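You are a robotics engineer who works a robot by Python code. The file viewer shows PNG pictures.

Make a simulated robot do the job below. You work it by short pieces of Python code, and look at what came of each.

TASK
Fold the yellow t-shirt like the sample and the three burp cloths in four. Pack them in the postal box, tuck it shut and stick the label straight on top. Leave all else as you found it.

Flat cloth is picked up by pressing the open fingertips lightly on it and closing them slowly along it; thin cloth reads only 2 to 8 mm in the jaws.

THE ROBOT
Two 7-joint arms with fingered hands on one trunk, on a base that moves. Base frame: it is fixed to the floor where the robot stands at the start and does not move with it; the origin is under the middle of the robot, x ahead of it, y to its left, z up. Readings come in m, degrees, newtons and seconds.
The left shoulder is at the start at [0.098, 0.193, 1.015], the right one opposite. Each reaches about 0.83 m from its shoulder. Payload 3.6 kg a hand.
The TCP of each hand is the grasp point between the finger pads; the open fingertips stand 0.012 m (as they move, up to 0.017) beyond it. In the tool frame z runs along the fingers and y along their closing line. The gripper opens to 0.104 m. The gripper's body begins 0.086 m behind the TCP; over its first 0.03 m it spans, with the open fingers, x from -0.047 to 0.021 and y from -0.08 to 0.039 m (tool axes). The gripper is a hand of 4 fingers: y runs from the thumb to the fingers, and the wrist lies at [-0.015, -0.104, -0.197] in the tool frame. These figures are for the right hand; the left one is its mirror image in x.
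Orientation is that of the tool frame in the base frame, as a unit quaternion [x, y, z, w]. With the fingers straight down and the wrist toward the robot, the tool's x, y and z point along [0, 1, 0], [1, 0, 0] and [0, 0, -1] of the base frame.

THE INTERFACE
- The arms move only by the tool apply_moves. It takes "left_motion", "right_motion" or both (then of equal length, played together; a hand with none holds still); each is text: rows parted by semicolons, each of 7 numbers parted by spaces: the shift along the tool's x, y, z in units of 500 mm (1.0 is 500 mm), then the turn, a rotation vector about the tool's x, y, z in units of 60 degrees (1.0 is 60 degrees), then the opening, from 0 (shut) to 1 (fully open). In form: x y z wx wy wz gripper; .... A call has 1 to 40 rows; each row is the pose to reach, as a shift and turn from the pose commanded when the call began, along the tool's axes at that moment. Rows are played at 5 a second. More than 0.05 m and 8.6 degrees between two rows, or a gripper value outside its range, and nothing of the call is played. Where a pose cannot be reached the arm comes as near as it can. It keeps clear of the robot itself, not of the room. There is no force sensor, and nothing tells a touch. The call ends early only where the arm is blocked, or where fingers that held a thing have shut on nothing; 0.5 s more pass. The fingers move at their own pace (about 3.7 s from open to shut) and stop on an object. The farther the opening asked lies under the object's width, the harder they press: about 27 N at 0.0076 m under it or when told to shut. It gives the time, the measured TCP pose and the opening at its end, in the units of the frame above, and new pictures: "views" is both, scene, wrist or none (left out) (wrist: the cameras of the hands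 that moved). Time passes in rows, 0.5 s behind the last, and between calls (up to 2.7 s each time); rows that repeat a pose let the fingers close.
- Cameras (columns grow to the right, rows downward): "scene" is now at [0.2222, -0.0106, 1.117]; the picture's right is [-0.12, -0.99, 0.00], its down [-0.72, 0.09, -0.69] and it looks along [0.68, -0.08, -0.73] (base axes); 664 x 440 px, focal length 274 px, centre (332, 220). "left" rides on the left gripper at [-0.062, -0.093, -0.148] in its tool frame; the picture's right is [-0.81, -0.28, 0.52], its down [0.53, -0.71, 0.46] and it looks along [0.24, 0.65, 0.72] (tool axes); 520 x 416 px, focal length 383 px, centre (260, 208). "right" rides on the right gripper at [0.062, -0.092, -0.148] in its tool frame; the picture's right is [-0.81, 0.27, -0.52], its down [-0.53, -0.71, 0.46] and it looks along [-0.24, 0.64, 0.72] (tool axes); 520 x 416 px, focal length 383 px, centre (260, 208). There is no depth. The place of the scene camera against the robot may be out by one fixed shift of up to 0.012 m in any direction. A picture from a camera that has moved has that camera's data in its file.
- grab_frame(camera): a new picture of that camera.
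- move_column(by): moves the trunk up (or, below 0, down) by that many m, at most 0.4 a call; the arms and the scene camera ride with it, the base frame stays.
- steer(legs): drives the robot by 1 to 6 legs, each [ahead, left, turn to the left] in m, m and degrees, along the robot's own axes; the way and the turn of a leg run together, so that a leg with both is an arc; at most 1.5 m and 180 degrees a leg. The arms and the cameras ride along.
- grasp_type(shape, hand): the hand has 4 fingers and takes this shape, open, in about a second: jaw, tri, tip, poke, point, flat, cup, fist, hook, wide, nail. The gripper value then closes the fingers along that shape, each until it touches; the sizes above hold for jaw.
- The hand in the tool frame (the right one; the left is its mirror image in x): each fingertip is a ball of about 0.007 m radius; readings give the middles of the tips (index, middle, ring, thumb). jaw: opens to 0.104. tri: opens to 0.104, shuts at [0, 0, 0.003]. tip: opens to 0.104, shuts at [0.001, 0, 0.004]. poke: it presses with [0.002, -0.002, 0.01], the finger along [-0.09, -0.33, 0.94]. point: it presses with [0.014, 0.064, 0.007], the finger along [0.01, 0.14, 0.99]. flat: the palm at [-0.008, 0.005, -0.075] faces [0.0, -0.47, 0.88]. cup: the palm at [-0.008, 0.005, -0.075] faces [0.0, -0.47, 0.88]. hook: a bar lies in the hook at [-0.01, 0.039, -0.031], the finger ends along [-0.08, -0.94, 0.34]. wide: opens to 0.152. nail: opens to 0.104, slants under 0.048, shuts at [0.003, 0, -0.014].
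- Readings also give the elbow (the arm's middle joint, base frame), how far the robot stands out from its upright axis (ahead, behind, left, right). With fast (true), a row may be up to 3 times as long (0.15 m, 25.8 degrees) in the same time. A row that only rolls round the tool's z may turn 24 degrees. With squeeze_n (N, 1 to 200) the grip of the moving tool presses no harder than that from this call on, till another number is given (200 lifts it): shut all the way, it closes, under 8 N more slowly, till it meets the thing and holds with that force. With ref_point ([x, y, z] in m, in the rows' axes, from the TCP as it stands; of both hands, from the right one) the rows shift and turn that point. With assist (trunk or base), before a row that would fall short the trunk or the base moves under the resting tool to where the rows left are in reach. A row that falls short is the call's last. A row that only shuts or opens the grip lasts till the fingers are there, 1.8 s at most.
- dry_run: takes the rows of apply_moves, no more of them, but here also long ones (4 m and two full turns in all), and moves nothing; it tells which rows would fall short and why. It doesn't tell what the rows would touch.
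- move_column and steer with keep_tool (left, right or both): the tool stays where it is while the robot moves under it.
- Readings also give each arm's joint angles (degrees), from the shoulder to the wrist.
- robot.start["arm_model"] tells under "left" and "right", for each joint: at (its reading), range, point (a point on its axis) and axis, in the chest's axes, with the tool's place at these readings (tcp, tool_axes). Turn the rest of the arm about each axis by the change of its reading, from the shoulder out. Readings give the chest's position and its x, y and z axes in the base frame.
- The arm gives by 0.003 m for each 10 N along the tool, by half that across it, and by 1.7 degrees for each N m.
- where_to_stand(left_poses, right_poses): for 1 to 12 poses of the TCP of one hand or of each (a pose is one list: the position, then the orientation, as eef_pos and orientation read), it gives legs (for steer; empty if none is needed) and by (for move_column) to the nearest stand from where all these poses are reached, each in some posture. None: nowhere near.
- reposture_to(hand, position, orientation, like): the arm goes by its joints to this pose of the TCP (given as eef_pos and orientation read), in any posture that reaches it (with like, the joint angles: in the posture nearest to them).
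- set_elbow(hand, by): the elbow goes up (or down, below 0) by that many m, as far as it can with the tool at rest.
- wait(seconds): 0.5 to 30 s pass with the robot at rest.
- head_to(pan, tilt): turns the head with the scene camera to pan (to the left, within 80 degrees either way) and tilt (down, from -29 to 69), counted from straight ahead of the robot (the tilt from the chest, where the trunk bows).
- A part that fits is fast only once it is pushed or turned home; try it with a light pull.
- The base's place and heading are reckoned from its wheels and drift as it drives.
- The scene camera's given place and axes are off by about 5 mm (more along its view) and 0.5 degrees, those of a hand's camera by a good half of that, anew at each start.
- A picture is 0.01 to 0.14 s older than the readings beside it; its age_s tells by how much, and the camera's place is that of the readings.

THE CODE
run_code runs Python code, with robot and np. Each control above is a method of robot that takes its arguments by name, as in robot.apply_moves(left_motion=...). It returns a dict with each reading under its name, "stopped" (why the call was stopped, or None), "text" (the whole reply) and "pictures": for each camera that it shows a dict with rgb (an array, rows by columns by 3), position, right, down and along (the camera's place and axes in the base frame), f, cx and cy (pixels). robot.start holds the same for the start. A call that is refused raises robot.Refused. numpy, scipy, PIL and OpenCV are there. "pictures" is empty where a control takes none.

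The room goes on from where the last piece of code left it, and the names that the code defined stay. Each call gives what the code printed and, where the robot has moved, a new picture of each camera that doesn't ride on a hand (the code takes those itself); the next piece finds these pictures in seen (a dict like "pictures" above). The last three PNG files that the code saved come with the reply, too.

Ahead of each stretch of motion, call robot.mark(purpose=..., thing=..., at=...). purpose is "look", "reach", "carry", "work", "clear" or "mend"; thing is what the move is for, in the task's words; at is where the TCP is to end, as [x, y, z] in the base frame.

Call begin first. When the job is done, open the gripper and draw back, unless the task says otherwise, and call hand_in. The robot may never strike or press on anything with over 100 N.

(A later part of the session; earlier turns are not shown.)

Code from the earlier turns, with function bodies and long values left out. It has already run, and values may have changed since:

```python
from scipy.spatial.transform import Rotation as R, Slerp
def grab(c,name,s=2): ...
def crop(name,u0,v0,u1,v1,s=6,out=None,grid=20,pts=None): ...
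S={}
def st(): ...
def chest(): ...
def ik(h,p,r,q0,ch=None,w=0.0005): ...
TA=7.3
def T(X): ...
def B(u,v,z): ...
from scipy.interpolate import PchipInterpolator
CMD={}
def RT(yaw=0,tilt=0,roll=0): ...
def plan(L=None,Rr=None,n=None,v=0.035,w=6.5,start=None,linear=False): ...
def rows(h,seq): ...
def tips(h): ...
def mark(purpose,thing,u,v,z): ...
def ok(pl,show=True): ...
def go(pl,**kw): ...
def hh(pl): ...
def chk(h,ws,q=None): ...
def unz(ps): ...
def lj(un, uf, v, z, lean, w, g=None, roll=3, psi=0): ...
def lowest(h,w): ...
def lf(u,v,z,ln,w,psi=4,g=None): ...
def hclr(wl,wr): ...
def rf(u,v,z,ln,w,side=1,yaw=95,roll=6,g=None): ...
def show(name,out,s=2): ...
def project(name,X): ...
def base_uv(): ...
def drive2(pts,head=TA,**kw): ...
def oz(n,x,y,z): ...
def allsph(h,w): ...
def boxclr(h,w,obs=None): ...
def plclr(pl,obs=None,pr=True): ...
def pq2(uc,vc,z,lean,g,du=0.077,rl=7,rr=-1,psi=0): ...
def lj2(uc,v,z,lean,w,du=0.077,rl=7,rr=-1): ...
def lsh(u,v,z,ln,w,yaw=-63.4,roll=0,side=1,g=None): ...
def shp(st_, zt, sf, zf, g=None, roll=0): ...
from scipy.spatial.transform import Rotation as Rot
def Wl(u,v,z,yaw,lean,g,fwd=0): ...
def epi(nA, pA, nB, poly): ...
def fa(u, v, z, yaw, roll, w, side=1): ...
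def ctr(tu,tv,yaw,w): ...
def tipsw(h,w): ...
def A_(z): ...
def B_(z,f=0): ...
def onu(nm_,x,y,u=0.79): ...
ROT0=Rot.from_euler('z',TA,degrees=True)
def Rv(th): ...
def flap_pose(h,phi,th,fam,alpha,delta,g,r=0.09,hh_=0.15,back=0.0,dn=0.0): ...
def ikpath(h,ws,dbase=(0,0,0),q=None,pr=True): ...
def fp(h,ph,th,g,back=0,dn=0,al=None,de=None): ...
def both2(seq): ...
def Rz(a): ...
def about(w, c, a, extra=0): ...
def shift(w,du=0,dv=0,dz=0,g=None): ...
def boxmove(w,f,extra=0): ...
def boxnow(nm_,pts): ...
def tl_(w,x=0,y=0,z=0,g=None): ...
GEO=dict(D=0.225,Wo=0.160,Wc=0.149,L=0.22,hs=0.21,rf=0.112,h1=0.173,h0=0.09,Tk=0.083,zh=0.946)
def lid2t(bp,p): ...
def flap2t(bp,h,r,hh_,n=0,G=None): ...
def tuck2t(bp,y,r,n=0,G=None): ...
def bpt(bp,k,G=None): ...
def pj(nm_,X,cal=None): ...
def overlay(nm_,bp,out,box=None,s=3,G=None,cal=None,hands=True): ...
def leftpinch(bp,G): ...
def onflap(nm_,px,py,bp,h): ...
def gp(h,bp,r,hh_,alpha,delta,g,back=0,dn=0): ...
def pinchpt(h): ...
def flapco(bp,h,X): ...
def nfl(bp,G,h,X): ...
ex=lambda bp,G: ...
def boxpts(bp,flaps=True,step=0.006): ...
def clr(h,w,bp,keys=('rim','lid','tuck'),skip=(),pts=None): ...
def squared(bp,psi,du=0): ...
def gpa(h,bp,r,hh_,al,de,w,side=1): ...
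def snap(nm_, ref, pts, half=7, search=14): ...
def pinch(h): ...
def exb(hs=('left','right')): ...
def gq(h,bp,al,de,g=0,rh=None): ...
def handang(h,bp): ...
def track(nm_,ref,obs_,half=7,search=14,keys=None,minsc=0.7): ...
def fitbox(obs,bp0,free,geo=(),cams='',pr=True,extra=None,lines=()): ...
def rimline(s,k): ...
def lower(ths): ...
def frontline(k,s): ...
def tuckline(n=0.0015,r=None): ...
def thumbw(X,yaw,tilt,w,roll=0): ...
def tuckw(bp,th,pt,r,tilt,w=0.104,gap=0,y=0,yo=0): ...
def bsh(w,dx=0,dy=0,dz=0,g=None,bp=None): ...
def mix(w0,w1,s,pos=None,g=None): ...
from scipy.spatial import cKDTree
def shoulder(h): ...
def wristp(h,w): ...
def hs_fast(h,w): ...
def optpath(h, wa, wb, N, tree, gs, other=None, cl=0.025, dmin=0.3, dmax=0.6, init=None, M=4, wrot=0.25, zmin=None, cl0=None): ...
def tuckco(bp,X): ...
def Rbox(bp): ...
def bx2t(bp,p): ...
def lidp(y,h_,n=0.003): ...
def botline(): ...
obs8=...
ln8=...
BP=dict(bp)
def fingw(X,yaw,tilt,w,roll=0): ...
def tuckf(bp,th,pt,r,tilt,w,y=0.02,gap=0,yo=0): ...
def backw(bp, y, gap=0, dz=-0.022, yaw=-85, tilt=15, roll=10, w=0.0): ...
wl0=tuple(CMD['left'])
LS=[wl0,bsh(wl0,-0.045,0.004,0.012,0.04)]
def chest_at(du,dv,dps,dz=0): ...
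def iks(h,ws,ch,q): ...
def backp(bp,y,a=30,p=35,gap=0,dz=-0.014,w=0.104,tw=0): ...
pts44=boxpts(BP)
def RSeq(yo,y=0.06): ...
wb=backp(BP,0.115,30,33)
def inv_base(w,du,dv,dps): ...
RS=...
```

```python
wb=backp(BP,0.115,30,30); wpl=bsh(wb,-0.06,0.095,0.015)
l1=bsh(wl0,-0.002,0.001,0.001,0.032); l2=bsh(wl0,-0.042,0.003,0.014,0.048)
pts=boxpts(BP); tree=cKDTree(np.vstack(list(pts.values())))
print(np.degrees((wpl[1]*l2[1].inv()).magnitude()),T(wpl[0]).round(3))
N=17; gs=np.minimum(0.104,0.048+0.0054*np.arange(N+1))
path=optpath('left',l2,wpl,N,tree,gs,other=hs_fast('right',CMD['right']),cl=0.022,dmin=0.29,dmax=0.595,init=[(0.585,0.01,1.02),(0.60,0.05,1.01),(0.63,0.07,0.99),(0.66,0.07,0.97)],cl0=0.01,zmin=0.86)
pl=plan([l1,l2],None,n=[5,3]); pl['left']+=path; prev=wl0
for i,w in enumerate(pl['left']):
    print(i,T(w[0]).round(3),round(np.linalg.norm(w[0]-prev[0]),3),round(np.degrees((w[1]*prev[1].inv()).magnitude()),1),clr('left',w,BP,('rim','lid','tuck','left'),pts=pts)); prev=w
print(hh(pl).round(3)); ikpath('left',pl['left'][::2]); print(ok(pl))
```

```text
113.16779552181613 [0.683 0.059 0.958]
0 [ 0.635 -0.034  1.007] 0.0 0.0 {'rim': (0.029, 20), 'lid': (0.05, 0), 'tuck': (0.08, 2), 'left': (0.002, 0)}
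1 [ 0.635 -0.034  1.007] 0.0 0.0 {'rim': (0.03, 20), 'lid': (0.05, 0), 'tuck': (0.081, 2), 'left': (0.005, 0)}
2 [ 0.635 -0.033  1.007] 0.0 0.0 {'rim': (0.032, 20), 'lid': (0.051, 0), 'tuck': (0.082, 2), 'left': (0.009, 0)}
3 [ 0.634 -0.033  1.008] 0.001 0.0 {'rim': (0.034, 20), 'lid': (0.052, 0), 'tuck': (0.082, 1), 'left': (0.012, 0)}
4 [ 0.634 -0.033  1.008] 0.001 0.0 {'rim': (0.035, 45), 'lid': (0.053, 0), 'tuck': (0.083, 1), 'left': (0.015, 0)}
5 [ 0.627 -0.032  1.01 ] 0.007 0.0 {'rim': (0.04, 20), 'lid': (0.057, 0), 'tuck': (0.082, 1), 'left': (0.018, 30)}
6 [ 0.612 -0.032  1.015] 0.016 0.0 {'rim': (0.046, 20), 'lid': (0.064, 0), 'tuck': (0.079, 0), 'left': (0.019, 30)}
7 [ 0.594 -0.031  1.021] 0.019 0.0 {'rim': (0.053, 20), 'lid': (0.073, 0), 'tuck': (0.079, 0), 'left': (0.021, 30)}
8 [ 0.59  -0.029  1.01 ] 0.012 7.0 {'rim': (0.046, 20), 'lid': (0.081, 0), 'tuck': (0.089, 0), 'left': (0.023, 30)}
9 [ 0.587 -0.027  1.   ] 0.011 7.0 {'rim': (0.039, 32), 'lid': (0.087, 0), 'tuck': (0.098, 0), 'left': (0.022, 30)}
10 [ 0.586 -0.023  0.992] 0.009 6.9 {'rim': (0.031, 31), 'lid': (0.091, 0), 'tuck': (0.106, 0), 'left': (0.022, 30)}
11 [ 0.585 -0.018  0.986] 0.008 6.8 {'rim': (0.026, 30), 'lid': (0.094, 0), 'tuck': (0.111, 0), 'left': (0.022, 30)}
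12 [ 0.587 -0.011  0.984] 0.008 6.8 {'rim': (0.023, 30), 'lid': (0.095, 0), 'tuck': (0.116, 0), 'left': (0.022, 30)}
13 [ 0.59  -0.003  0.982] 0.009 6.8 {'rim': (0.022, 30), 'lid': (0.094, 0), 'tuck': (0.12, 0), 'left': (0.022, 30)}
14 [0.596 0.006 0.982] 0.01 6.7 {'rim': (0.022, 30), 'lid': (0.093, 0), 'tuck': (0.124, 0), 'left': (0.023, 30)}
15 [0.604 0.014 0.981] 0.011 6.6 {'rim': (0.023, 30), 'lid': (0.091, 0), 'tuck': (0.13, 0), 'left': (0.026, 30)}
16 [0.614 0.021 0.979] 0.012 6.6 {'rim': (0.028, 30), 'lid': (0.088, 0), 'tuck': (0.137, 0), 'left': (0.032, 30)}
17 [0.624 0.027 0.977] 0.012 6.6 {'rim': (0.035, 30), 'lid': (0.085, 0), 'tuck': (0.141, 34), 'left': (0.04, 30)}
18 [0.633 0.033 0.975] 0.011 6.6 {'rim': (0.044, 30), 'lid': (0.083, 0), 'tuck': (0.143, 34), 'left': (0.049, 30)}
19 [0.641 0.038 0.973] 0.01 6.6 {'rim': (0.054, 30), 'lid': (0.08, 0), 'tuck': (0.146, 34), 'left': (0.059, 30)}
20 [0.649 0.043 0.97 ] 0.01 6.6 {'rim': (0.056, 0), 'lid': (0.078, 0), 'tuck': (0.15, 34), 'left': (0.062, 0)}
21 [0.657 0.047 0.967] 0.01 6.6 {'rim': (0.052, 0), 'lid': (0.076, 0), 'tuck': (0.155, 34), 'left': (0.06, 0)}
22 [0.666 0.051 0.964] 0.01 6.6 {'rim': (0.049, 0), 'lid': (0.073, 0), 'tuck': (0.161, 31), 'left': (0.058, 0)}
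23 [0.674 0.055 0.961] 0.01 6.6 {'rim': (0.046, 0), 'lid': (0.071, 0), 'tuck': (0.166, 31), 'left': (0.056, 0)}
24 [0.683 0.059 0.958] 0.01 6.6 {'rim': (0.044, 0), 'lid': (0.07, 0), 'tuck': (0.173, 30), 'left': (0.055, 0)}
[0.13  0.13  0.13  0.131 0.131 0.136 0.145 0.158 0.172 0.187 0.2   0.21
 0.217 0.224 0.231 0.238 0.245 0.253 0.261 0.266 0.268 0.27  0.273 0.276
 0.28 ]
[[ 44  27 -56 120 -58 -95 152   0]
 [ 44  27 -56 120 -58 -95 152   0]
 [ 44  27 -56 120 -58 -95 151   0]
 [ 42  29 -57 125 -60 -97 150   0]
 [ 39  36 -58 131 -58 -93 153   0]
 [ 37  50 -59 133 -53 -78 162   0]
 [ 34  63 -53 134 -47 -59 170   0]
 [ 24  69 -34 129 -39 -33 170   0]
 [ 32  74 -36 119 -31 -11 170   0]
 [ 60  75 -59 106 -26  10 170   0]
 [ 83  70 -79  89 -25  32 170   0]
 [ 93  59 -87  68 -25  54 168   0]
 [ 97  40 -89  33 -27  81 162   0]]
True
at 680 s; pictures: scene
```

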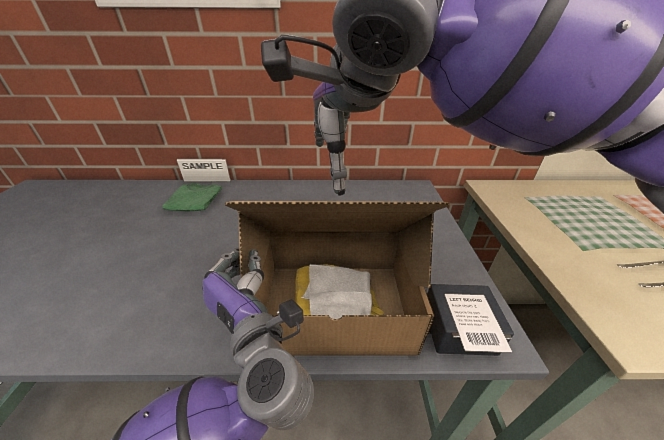

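```python
wpl=bsh(wb,-0.075,0.09,0.018)
N=16; gs=np.minimum(0.104,0.048+0.0054*np.arange(N+1))
path=optpath('left',l2,wpl,N,tree,gs,other=hs_fast('right',CMD['right']),cl=0.03,dmin=0.29,dmax=0.59,init=[(0.585,0.01,1.02),(0.60,0.05,1.01),(0.63,0.07,0.99),(0.66,0.07,0.97)],cl0=0.014,zmin=0.86)
pl=plan([l1,l2],None,n=[4,3]); pl['left']+=path
print([T(w[0]).round(3).tolist() for w in pl['left'][6::3]],max(np.degrees((a[1]*b_[1].inv()).magnitude()) for a,b_ in zip(pl['left'],pl['left'][1:])))
mark('clear','left side flap of the postal box',*T(wpl[0]))
go(pl)
grab('scene','s309',0); grab('right','r309',0); grab('left','l309',0)
overlay('s309',BP,'a.png',(120,120,490,420),3); overlay('r309',BP,'b.png',None,2); show('l309','c.png')
```

```text
[[0.594, -0.031, 1.021], [0.566, -0.019, 0.993], [0.587, 0.022, 0.99], [0.616, 0.044, 0.987], [0.641, 0.054, 0.977], [0.662, 0.055, 0.965]] 8.800574461642862
Traceback (most recent call last):
  File "code355", line 7, in <module>
    go(pl)
    ~~^^^^
  File "code93", line 3, in go
    if ok(pl): play(pl,**kw)
               ~~~~^^^^^^^^^
  File "code14", line 46, in play
    r=upd(robot.apply_moves(**{h+'_motion':rows(h,s[i:i+40]) for h,s in pl.items()},**kw))
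          ~~~~~~~~~~~~~~~~~^^^^^^^^^^^^^^^^^^^^^^^^^^^^^^^^^^^^^^^^^^^^^^^^^^^^^^^^^^^^^^
Refused: row 8 steps farther than a row can; nothing moved
at 680 s; pictures: scene
```

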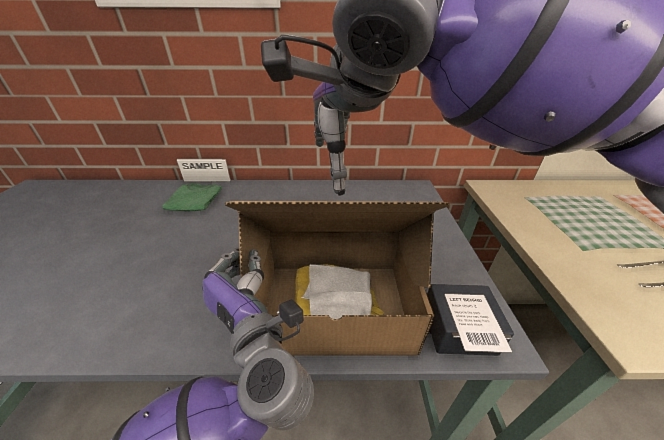

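```python
def resample(w0,path,N):
    ws=[tuple(w0)]+list(path); Pp=np.array([w[0] for w in ws]); Rr_=Rot.concatenate([w[1] for w in ws]); g=np.array([w[2] for w in ws])
    t=np.linspace(0,1,len(ws)); ts=np.linspace(0,1,N+1)[1:]; rot=Slerp(t,Rr_)(ts); pos=PchipInterpolator(t,Pp)(ts); gg=np.interp(ts,t,g)
    return [(pos[i],rot[i],float(gg[i])) for i in range(N)]
def steps(h,seq):
    s=[tuple(CMD[h])]+list(seq); return round(max(np.linalg.norm(a[0]-b[0]) for a,b in zip(s,s[1:])),3),round(max(np.degrees((a[1]*b[1].inv()).magnitude()) for a,b in zip(s,s[1:])),1)
pl=plan([l1,l2],None,n=[4,3]); pl['left']+=resample(l2,path,18); print(steps('left',pl['left']))
go(pl)
grab('scene','s309',0); grab('right','r309',0); grab('left','l309',0)
overlay('s309',BP,'a.png',(120,120,490,420),3); overlay('r309',BP,'b.png',None,2); show('l309','c.png')
```

```text
(np.float64(0.019), np.float64(7.8))
["left joints allow a turn about the tool's z of: [20.0, -10.0]"]
rows 25 clock 686.3
left at [0.6672 0.0534 0.9613] off mm [-0.6 -0.5  0.4] deg 0.28 w 0.098 jaw q [96.0, 46.8, -86.9, 46.3, -29.1, 75.7, 165.5]
right at [ 0.6594 -0.1737  1.1686] off mm [-0.3 -0.4  0.1] deg 0.18 w 0.0985 jaw q [119.0, 25.6, -70.9, 106.1, 56.4, -90.2, 63.8]
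at 687 s; pictures: scene, a.png, b.png, c.png
```

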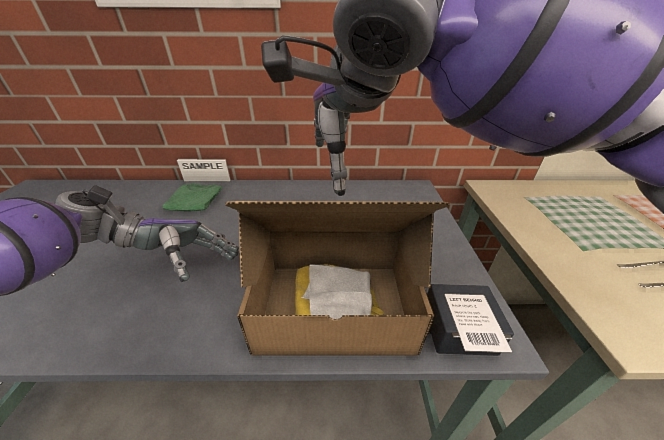

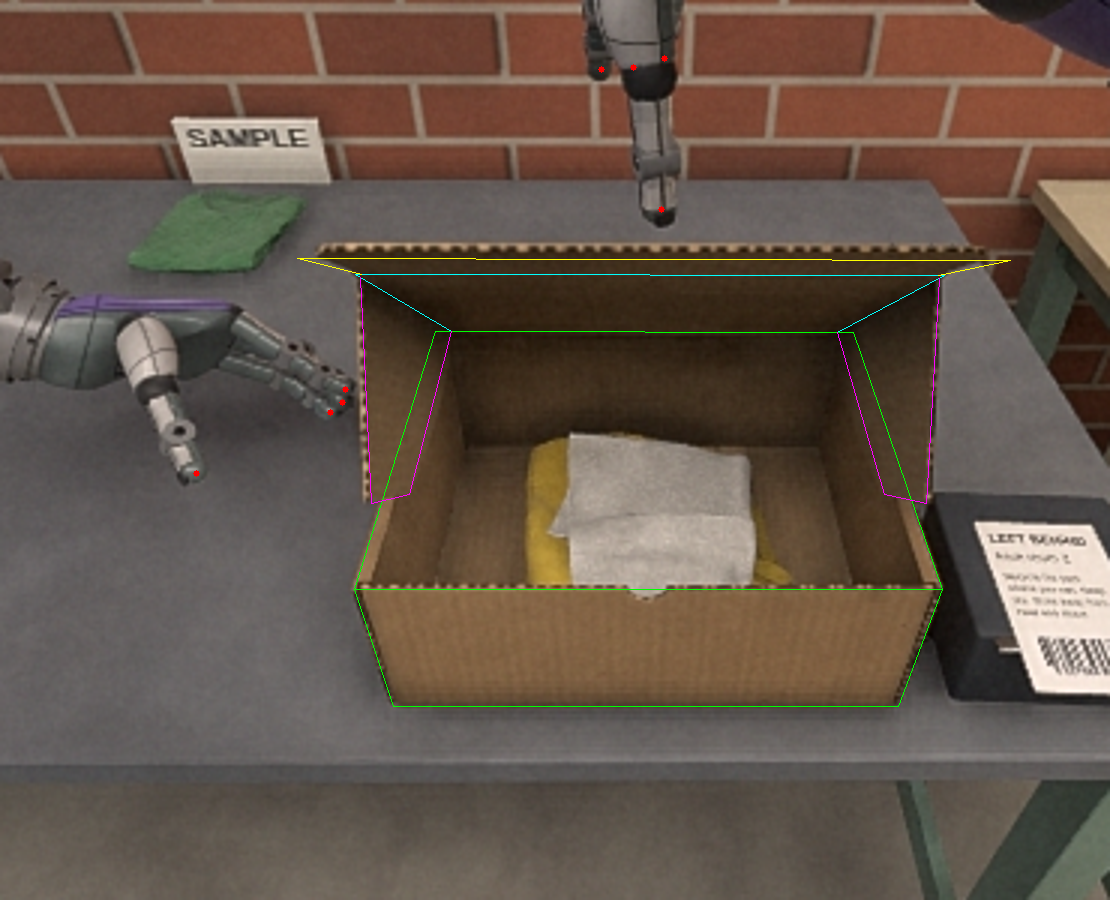

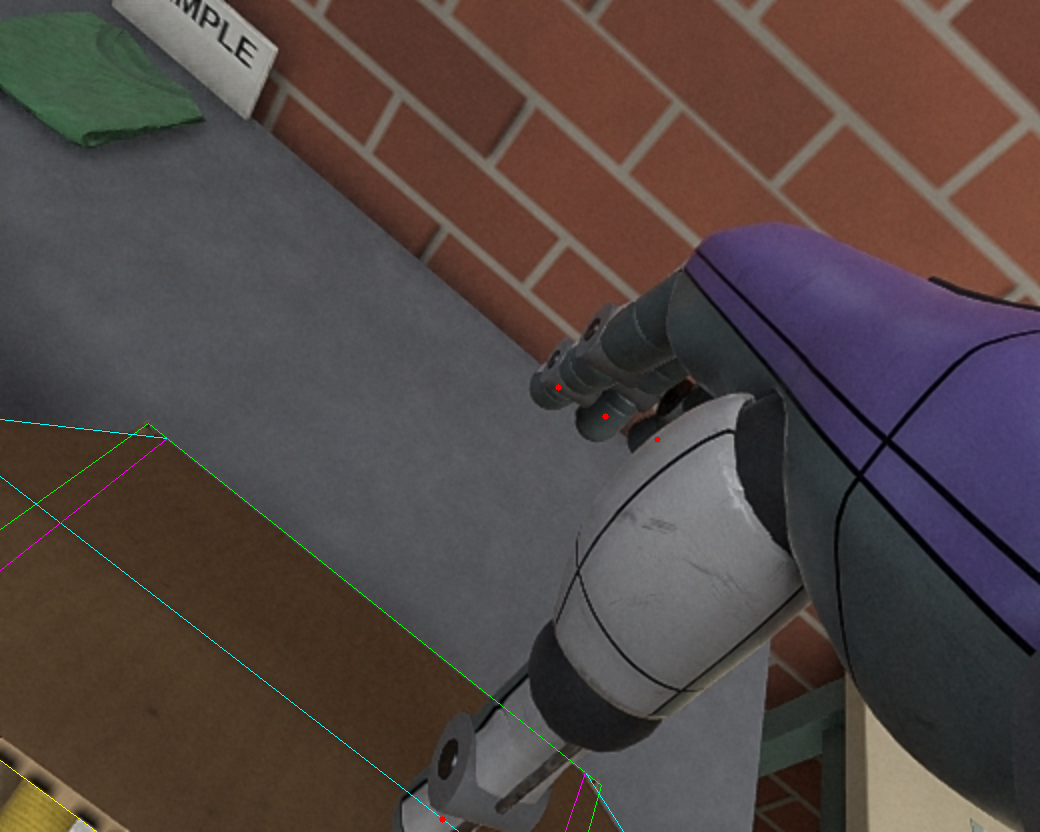

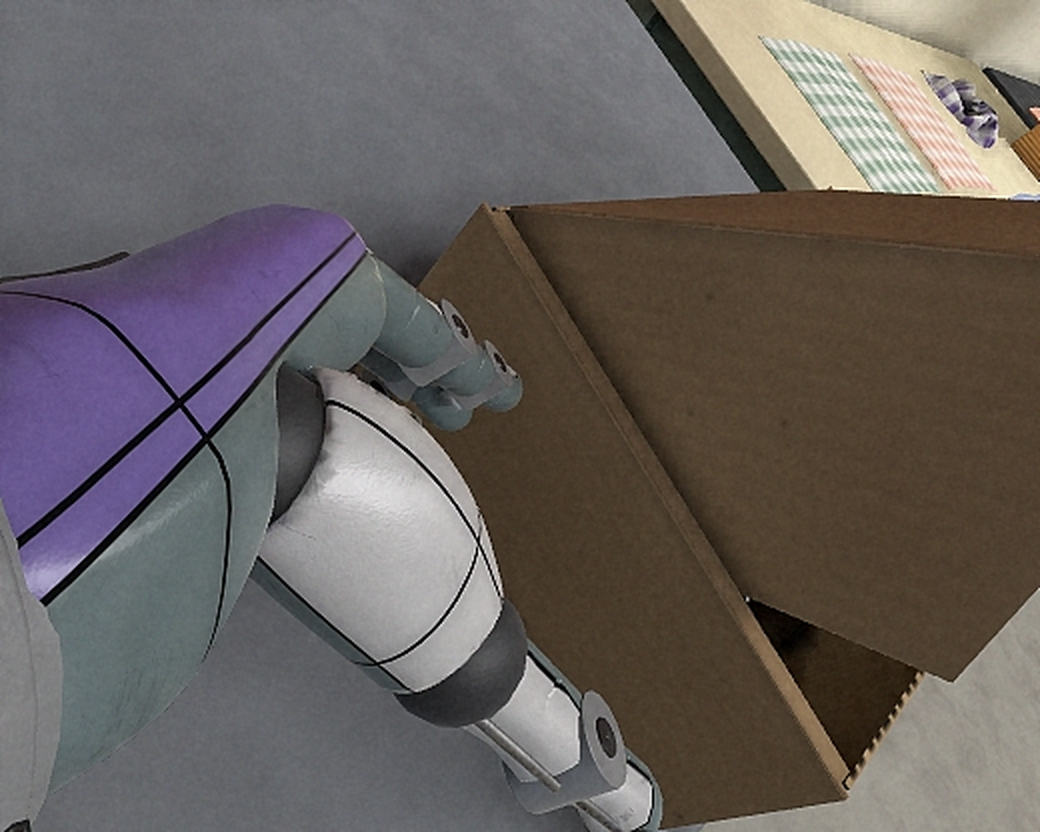

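```python
ln9=[('s308',tuckline(),[(236,201.5),(330,201.7),(440,202.2)]),('r308',tuckline(),[(0,376),(52,415)]),('s305',lambda bp,G:tuckline()(dict(u=0.7917,v=-0.1627,psi=3.9036,th=44.088,pt=0),G),[(333,192)])]
bp,G,cal=fitbox(obs8,BP,['u','v','psi','th','pt','pl','pr'],geo=('Tk',),lines=ln8)
crop('r309',0,350,110,416,8,'a.png',grid=10)
cand=(-0.025,0.05,-22); ch=chest_at(*cand)
wb=backp(BP,0.115,30,30); RS=RSeq(0)
print(iks('left',[tuple(CMD['left']),bsh(wb,0.02,0.07,0.005),wb],ch,np.array(S['left_joint angles'])))
Lq=[tuple(CMD['left']),bsh(wb,0.02,0.07,0.005),wb]+[wb]*len(RS); Rq=[tuple(CMD['right'])]*3+RS
r=robot.dry_run(left_motion=rows('left',[inv_base(w,*cand) for w in Lq]),right_motion=rows('right',[inv_base(w,*cand) for w in Rq]))
print('\n'.join(l for l in r['text'].split('\n') if 'fingertips at' not in l)[:700])
```

```text
{'u': 0.782, 'v': -0.1822, 'psi': -0.1252, 'th': 44.0885, 'pl': 89.9557, 'pr': 89.7413, 'pt': 5.0005}
{'Tk': 0.0831}
[('s308', 'topL', [0.5, -0.1]), ('s308', 'topR', [0.7, -0.8]), ('s308', 'fuR', [0.0, 0.6]), ('s308', 'FR', [-0.1, 0.4]), ('s308', 'FbR', [-0.4, 0.4]), ('l308', 'topL', [0.3, 0.7]), ('l308', 'fsL', [-0.4, -0.4]), ('l308', 'flL', [-0.2, 0.1]), ('l308', 'hbL', [0.4, -1.0])]
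lines [ 0.6  0.  -0.5 -0.   0.2 -0.1  0.2 -0.3  0.2  0.2 -0.1  0.3 -0.4]
[[ 88  78 -88  67 -19  64 163   0]
 [ 93  46 -86  11 -22  86 158   8]
 [ 92  56 -87  46 -22  65 167   0]]
left hand would fall short: row 2 (row 2: the arm is stretched; short by 0.011 m and 0.0 degrees; another posture of the arm reaches the last pose; with assist the robot looks for a place from which the rows are in reach)
at 689 s; pictures: scene, a.png
```

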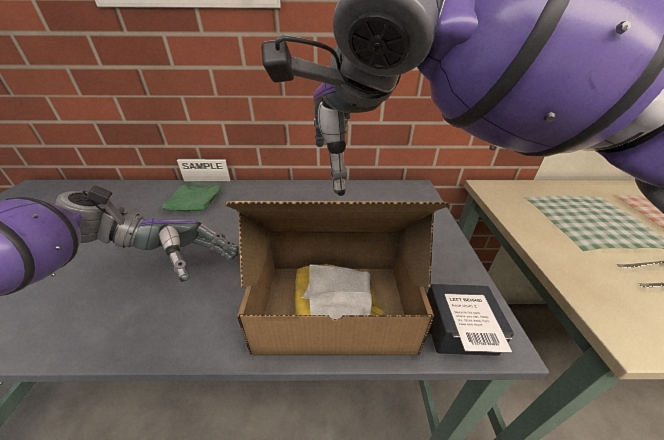

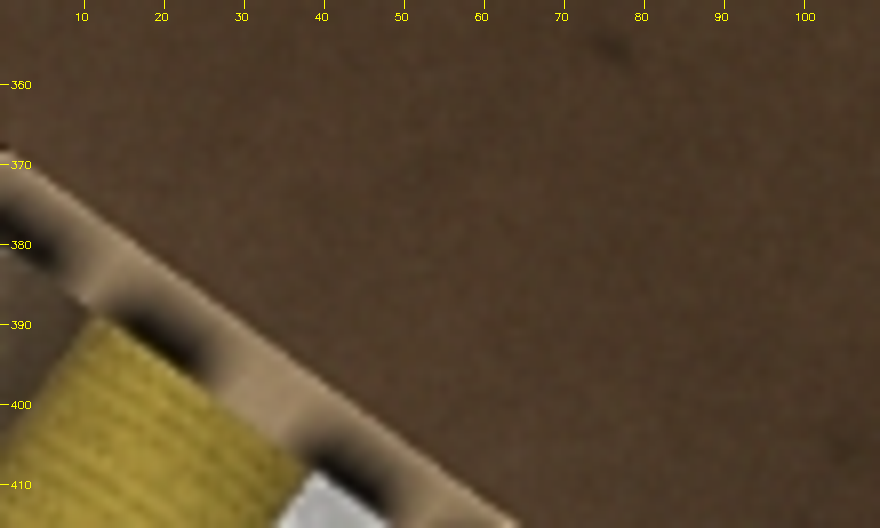

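```python
GEO['Tk']=0.082; BP=dict(bp)
bu,bv,_=base_uv()
mark('reach','back wall of the postal box',*T(CMD['left'][0]))
r=drive2([(bu-0.02,bv+0.05)],head=TA-22,keep_tool='both')
st()
grab('scene','s310',0); grab('right','r310',0); grab('left','l310',0)
overlay('s310',BP,'a.png',None,2); overlay('r310',BP,'b.png',None,2); overlay('l310',BP,'c.png',None,2)
```

```text
[[-0.020000000000000004, 0.04999999999999999, -22.0]] None [  0.1043  -0.1272 -14.8   ]
clock 693.0
stopped None
left_eef_pos [0.6538, 0.1387, 0.9616]
left_orientation [0.651, 0.541, -0.487, 0.215]
left_width 0.098
left_joint angles [84.7, 80.6, -84.4, 72.4, -19.1, 61.1, 163.3]
left_elbow [0.371, 0.336, 1.175]
right_eef_pos [0.6755, -0.0881, 1.1686]
right_orientation [0.579, 0.81, 0.071, 0.054]
right_width 0.0985
right_joint angles [119.1, 5.1, -71.3, 88.2, 58.5, -77.9, 48.7]
right_elbow [0.43, -0.391, 1.247]
robot x, y, heading [0.1196, -0.1129, -14.8]
chest position [0.1596, -0.1213, 1.2196]
trunk travel left (down, up) [-0.442, 0.094]
stands out [0.61, 0.26, 0.63, 0.26]
at 694 s; pictures: scene, a.png, b.png, c.png
```

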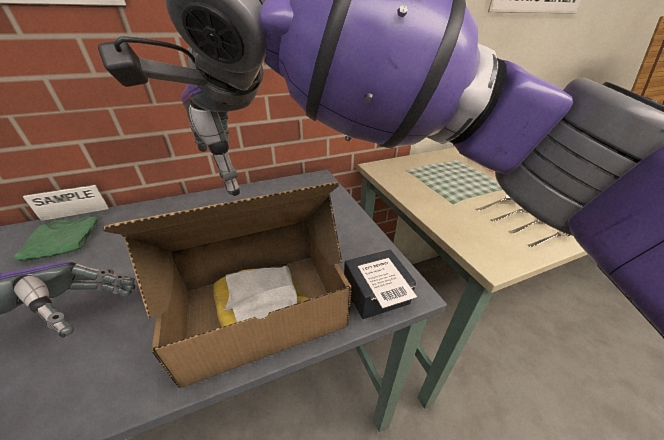

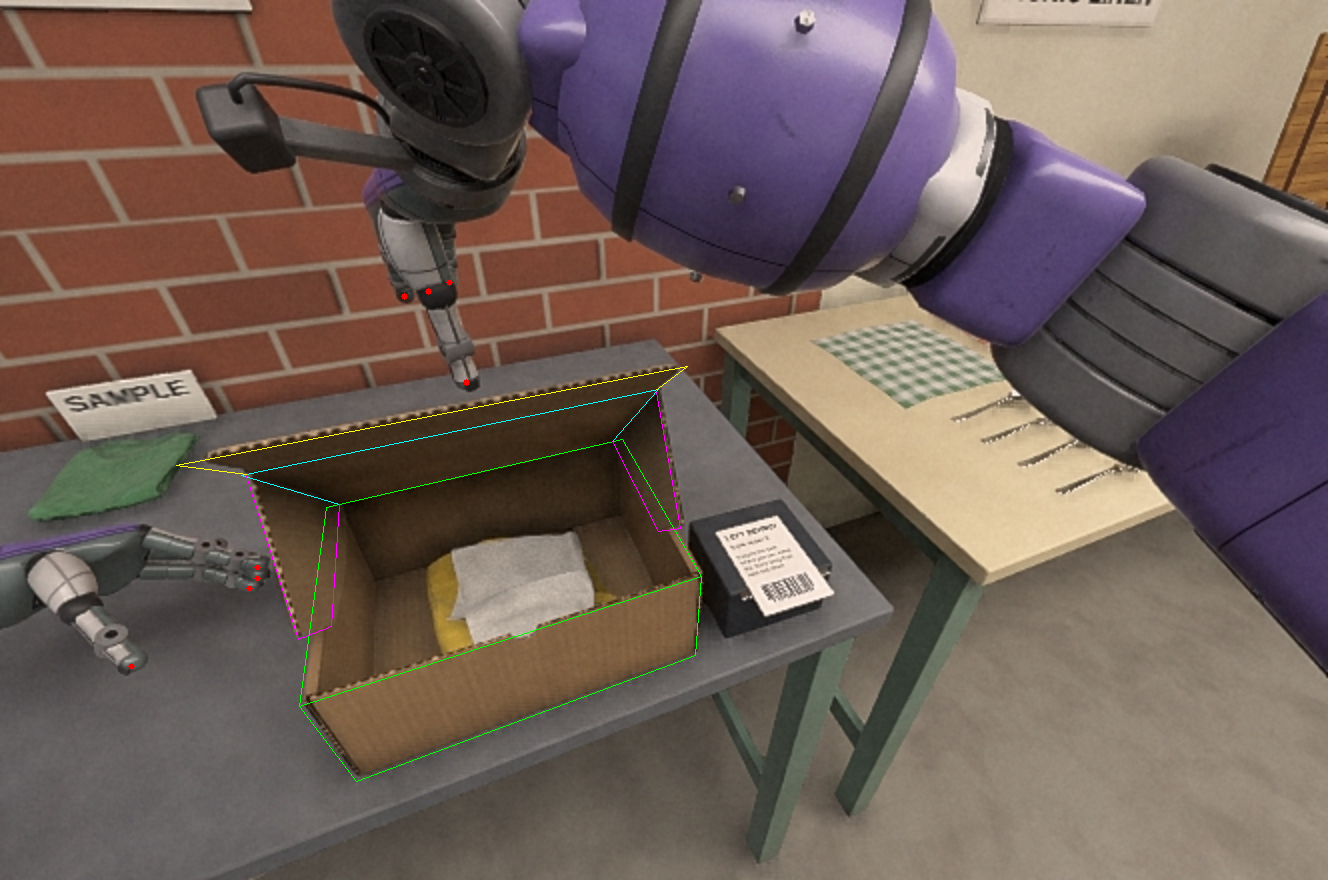

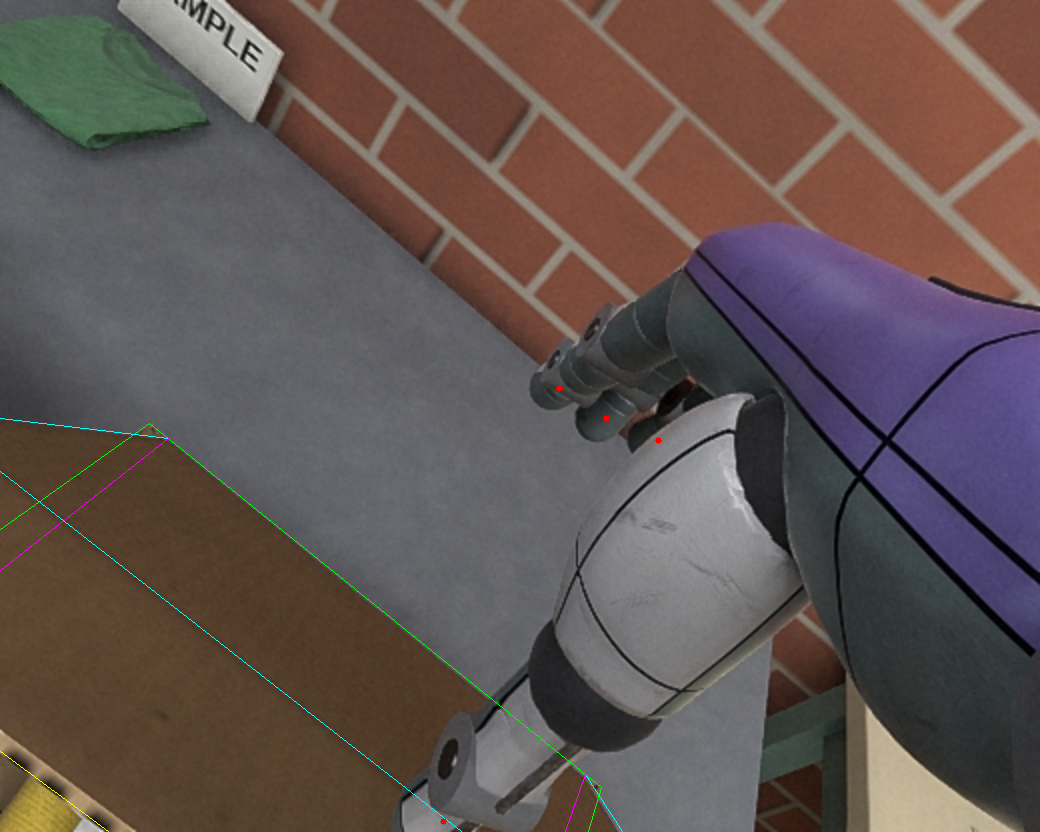

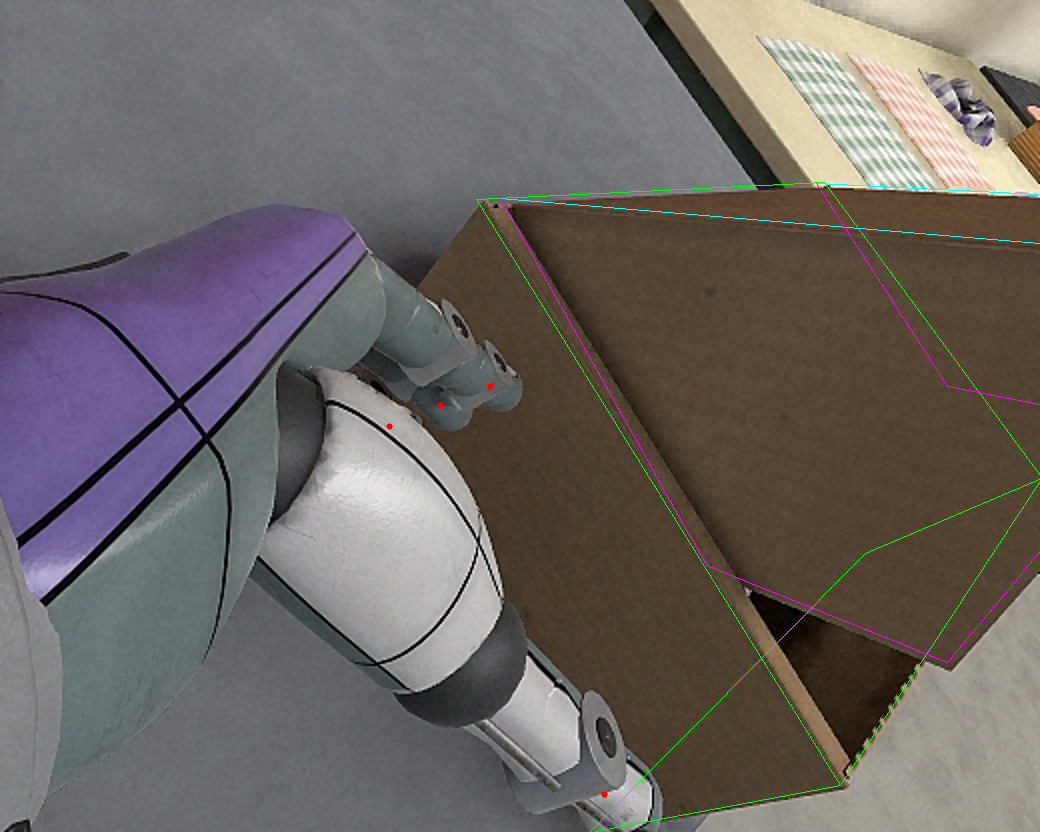

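```python
def tuckp(bp,th,pt,r,tilt,w,y=0.06,yo=0,dn=0):
    b=dict(bp,th=th,pt=pt); rr=RT(bp['psi']+yo,tilt,0)
    return (B(*tuck2t(b,y,r,0.0015+dn))-rr.apply([0,0,0.0035]),rr,w/0.104)
TH=BP['th']; PT=BP['pt']
wpre=tuckp(BP,TH,PT,0.104,62,0.044); wgr=tuckp(BP,TH,PT,0.061,66,0.018)
pts=boxpts(BP); tree=cKDTree(np.vstack(list(pts.values())))
wr0=tuple(CMD['right']); wl0=tuple(CMD['left'])
N=12; gs=np.linspace(0.1,0.044,N+1)
pr_=optpath('right',wr0,wpre,N,tree,gs,cl=0.014,dmin=0.3,cl0=0.012,M=3,init=[(0.63,-0.16,1.185),(0.595,-0.15,1.19),(0.565,-0.135,1.18)])
pr_+=plan(None,[wgr],n=[5],start={'right':pr_[-1]})['right']
wb=backp(BP,0.113,30,30,gap=0.001)
wm=bsh(backp(BP,0.113,24,30),0.012,0.056,0.004); wn=bsh(wb,0.012,0.012,0.0)
pl_=plan([wm,wn,wb],None,n=[9,4,4])['left']
pl={'left':pl_,'right':pr_}
for a,b_ in zip(pl_,pr_): print(T(a[0]).round(3),clr('left',a,BP,('rim','lid','left'),pts=pts),'|',T(b_[0]).round(3),clr('right',b_,BP,('tuck',),pts=pts))
print(steps('left',pl_),steps('right',pr_),hh(pl).min()); ikpath('left',pl_[::2]); ikpath('right',pr_[::2]); print(ok(pl))
```

```text
[0.681 0.053 0.959] {'rim': (0.038, 0), 'lid': (0.065, 0), 'left': (0.049, 0)} | [ 0.65  -0.168  1.176] {'tuck': (0.016, 30)}
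[0.695 0.05  0.956] {'rim': (0.036, 0), 'lid': (0.06, 0), 'left': (0.047, 0)} | [ 0.641 -0.164  1.183] {'tuck': (0.015, 30)}
[0.708 0.047 0.953] {'rim': (0.033, 0), 'lid': (0.054, 0), 'left': (0.044, 0)} | [ 0.631 -0.159  1.191] {'tuck': (0.014, 30)}
[0.719 0.043 0.951] {'rim': (0.03, 0), 'lid': (0.049, 0), 'left': (0.04, 0)} | [ 0.621 -0.154  1.197] {'tuck': (0.014, 30)}
[0.729 0.038 0.949] {'rim': (0.025, 0), 'lid': (0.043, 0), 'left': (0.036, 0)} | [ 0.61  -0.149  1.202] {'tuck': (0.014, 30)}
[0.738 0.032 0.947] {'rim': (0.021, 0), 'lid': (0.039, 0), 'left': (0.033, 0)} | [ 0.599 -0.144  1.205] {'tuck': (0.014, 30)}
[0.744 0.026 0.946] {'rim': (0.017, 0), 'lid': (0.036, 0), 'left': (0.03, 0)} | [ 0.589 -0.14   1.203] {'tuck': (0.014, 30)}
[0.749 0.02  0.945] {'rim': (0.016, 0), 'lid': (0.033, 0), 'left': (0.028, 0)} | [ 0.579 -0.136  1.198] {'tuck': (0.014, 30)}
[0.752 0.013 0.944] {'rim': (0.015, 0), 'lid': (0.03, 0), 'left': (0.026, 0)} | [ 0.571 -0.132  1.192] {'tuck': (0.014, 30)}
[0.753 0.004 0.944] {'rim': (0.013, 0), 'lid': (0.024, 0), 'left': (0.022, 0)} | [ 0.563 -0.129  1.186] {'tuck': (0.016, 30)}
[ 0.755 -0.008  0.943] {'rim': (0.014, 10), 'lid': (0.02, 0), 'left': (0.021, 0)} | [ 0.556 -0.125  1.18 ] {'tuck': (0.021, 30)}
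[ 0.755 -0.019  0.943] {'rim': (0.014, 10), 'lid': (0.02, 0), 'left': (0.025, 0)} | [ 0.549 -0.122  1.174] {'tuck': (0.026, 30)}
[ 0.756 -0.026  0.943] {'rim': (0.013, 10), 'lid': (0.02, 0), 'left': (0.024, 30)} | [ 0.556 -0.122  1.168] {'tuck': (0.02, 30)}
[ 0.755 -0.031  0.943] {'rim': (0.012, 30), 'lid': (0.02, 0), 'left': (0.02, 30)} | [ 0.562 -0.122  1.162] {'tuck': (0.017, 30)}
[ 0.752 -0.035  0.943] {'rim': (0.009, 30), 'lid': (0.018, 0), 'left': (0.016, 30)} | [ 0.569 -0.122  1.157] {'tuck': (0.014, 30)}
[ 0.748 -0.037  0.943] {'rim': (0.006, 10), 'lid': (0.014, 0), 'left': (0.013, 30)} | [ 0.575 -0.122  1.151] {'tuck': (0.012, 20)}
[ 0.744 -0.038  0.943] {'rim': (0.001, 10), 'lid': (0.011, 0), 'left': (0.012, 30)} | [ 0.582 -0.122  1.145] {'tuck': (0.01, 20)}
(np.float64(0.015), np.float64(1.5)) (np.float64(0.013), np.float64(4.7)) 0.21839191163107946
[[ 85  78 -84  68 -19  62 163   0]
 [ 86  73 -84  61 -20  63 163   0]
 [ 87  69 -84  55 -20  64 163   0]
 [ 88  66 -84  52 -20  63 164   0]
 [ 88  65 -84  53 -21  60 164   0]
 [ 90  61 -85  49 -22  63 166   0]
 [ 91  57 -85  45 -23  66 167   0]
 [ 91  57 -85  48 -23  64 168   0]
 [ 91  60 -86  53 -23  61 168   0]]
[[ 119    6  -72   94   54  -78   54    0]
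 [ 119    8  -72  104   45  -81   63    0]
 [ 119    8  -73  113   36  -86   71    0]
 [ 118    7  -77  122   24  -91   79    0]
 [ 116    5  -84  128    9  -98   86    0]
 [ 114    2  -93  130   -6 -105   91    0]
 [ 113    0  -99  129  -15 -108   94    0]
 [ 112    1 -102  126  -18 -105   96    0]
 [ 112    0 -105  122  -21 -103   98    0]]
True
at 696 s; pictures: scene
```

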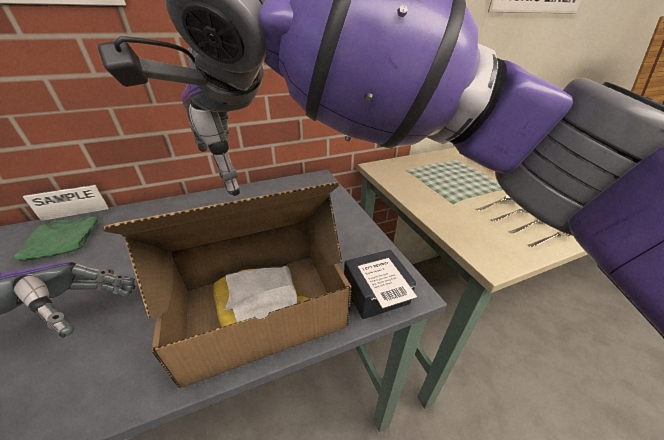

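```python
mark('reach','tuck flap of the postal box',*T(wgr[0]))
go(pl,squeeze_n=20)
grab('scene','s311',0); grab('right','r311',0); grab('left','l311',0)
overlay('s311',BP,'a.png',None,2); overlay('r311',BP,'b.png',None,2); overlay('l311',BP,'c.png',None,2)
def boxco(bp,X): return Rbox(bp).inv().apply(X-bx2t(bp,[0,0,0]))
print([tuckco(BP,X).round(4).tolist() for X in tips('right')]); print(boxco(BP,tips('left')).round(4)); print(S['left_fingertips'])
```

```text
["left joints allow a turn about the tool's z of: [30.0, 0.0]", "right joints allow a turn about the tool's z of: [70.0, -110.0]"]
rows 17 clock 699.9
left at [ 0.744  -0.0382  0.9428] off mm [ 0.2  0.  -0.1] deg 0.37 w 0.098 jaw q [89.7, 59.6, -84.1, 53.2, -24.3, 60.8, 169.0]
right at [ 0.582  -0.1215  1.1448] off mm [ 0.1  0.2 -0.6] deg 0.42 w 0.0184 jaw q [106.8, 1.4, -101.3, 122.4, -24.4, -101.5, 93.0]
[[0.0659, 0.0653, 0.0138], [0.0488, 0.0655, 0.0161], [0.0342, 0.0692, 0.0158], [0.0598, 0.0597, -0.0104]]
[[ 0.0063  0.1147 -0.0133]
 [ 0.0105  0.1212 -0.0292]
 [ 0.0128  0.1324 -0.0411]
 [-0.0904  0.1675  0.0104]]
[[-0.006, 0.0538, 0.004], [0.011, 0.0587, 0.0039], [0.0269, 0.0588, -0.0006], [0.0003, -0.0587, 0.0023]]
at 700 s; pictures: scene, a.png, b.png, c.png
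```

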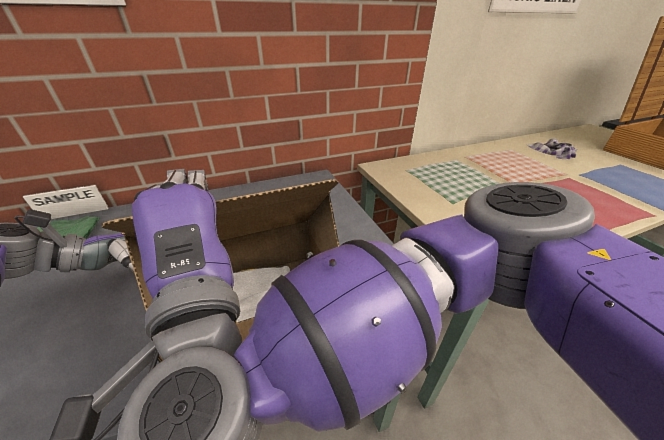

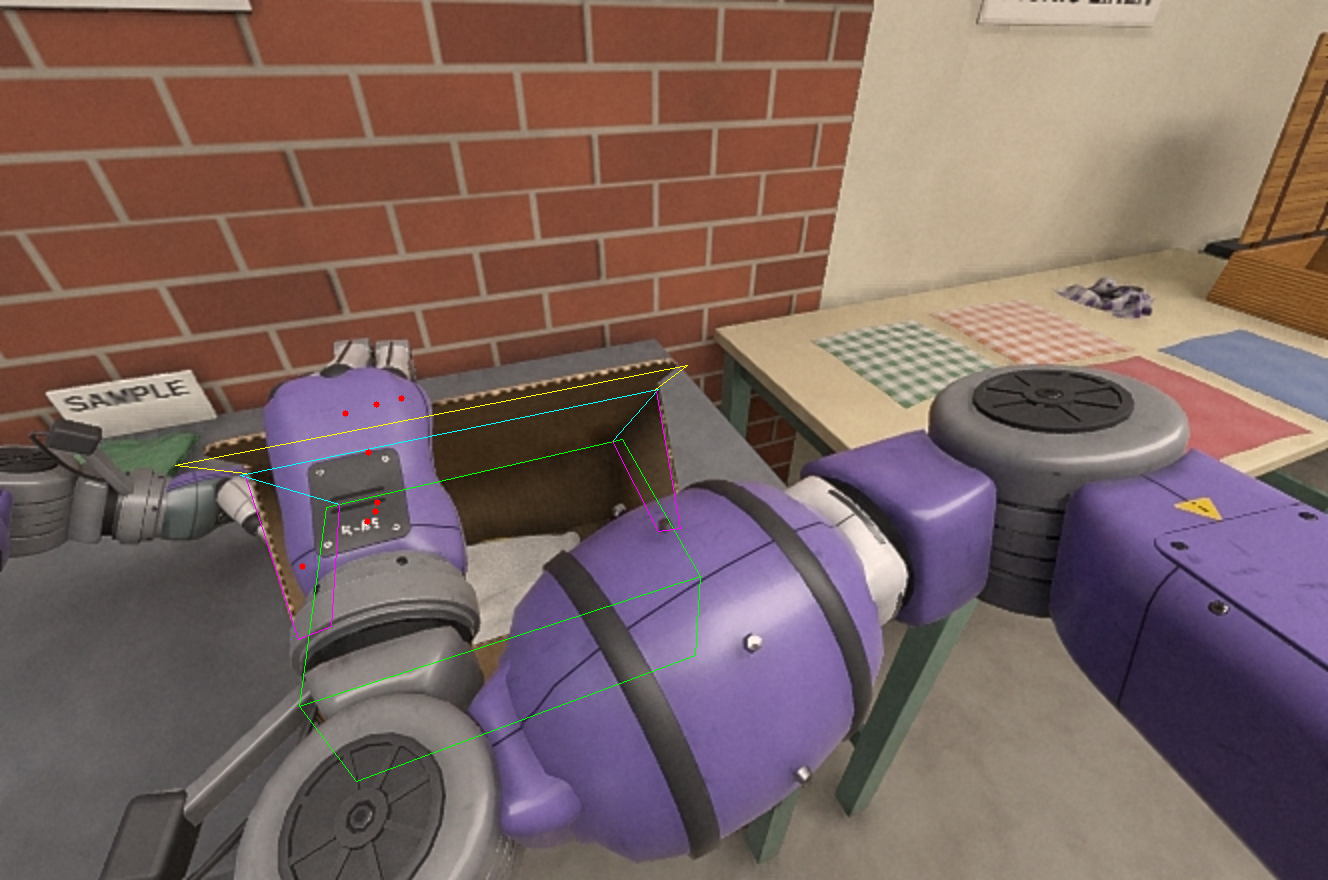

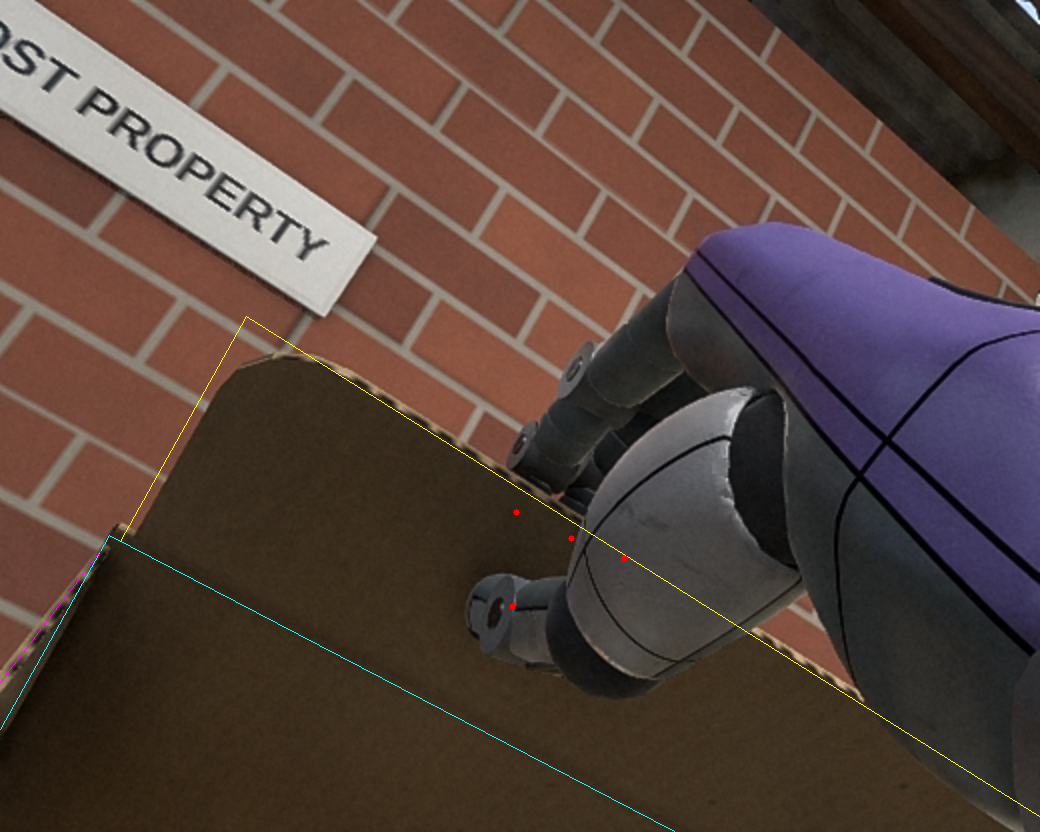

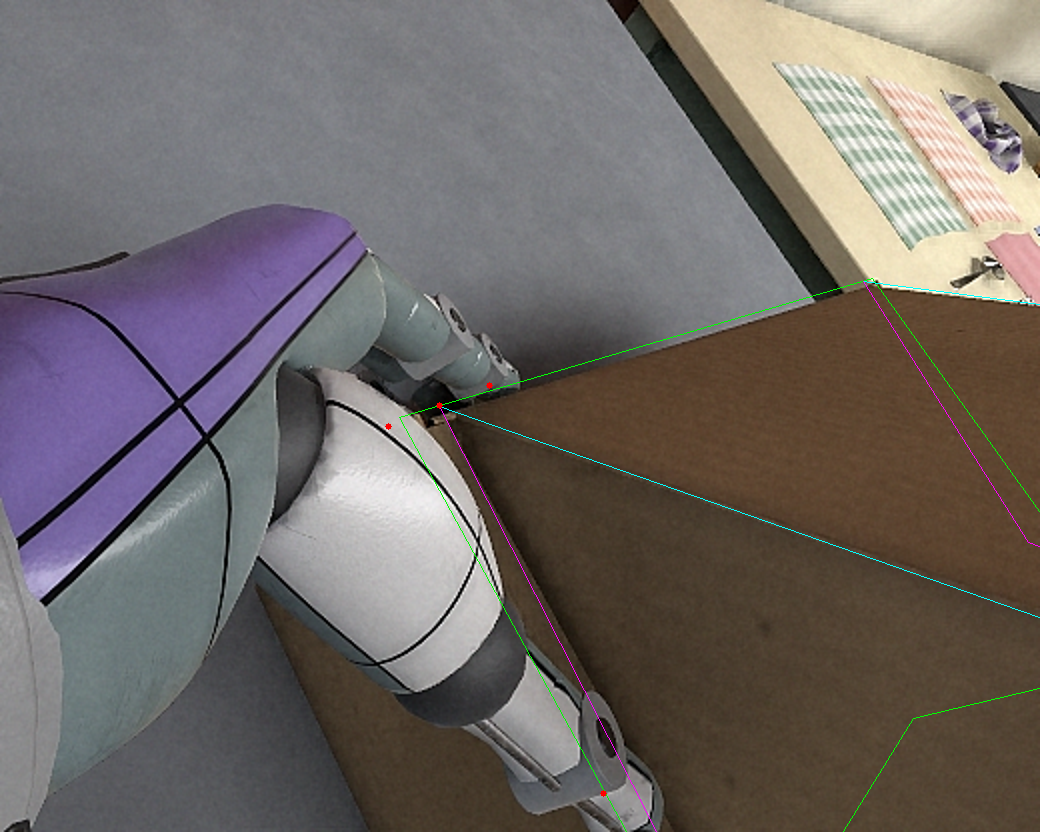

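```python
crop('r311',30,240,100,290,10,'a.png',grid=10); crop('l311',190,130,460,230,4,'b.png',grid=10); crop('s311',90,165,350,260,5,'c.png',grid=10)
```

```text
at 700 s; pictures: a.png, b.png, c.png
```

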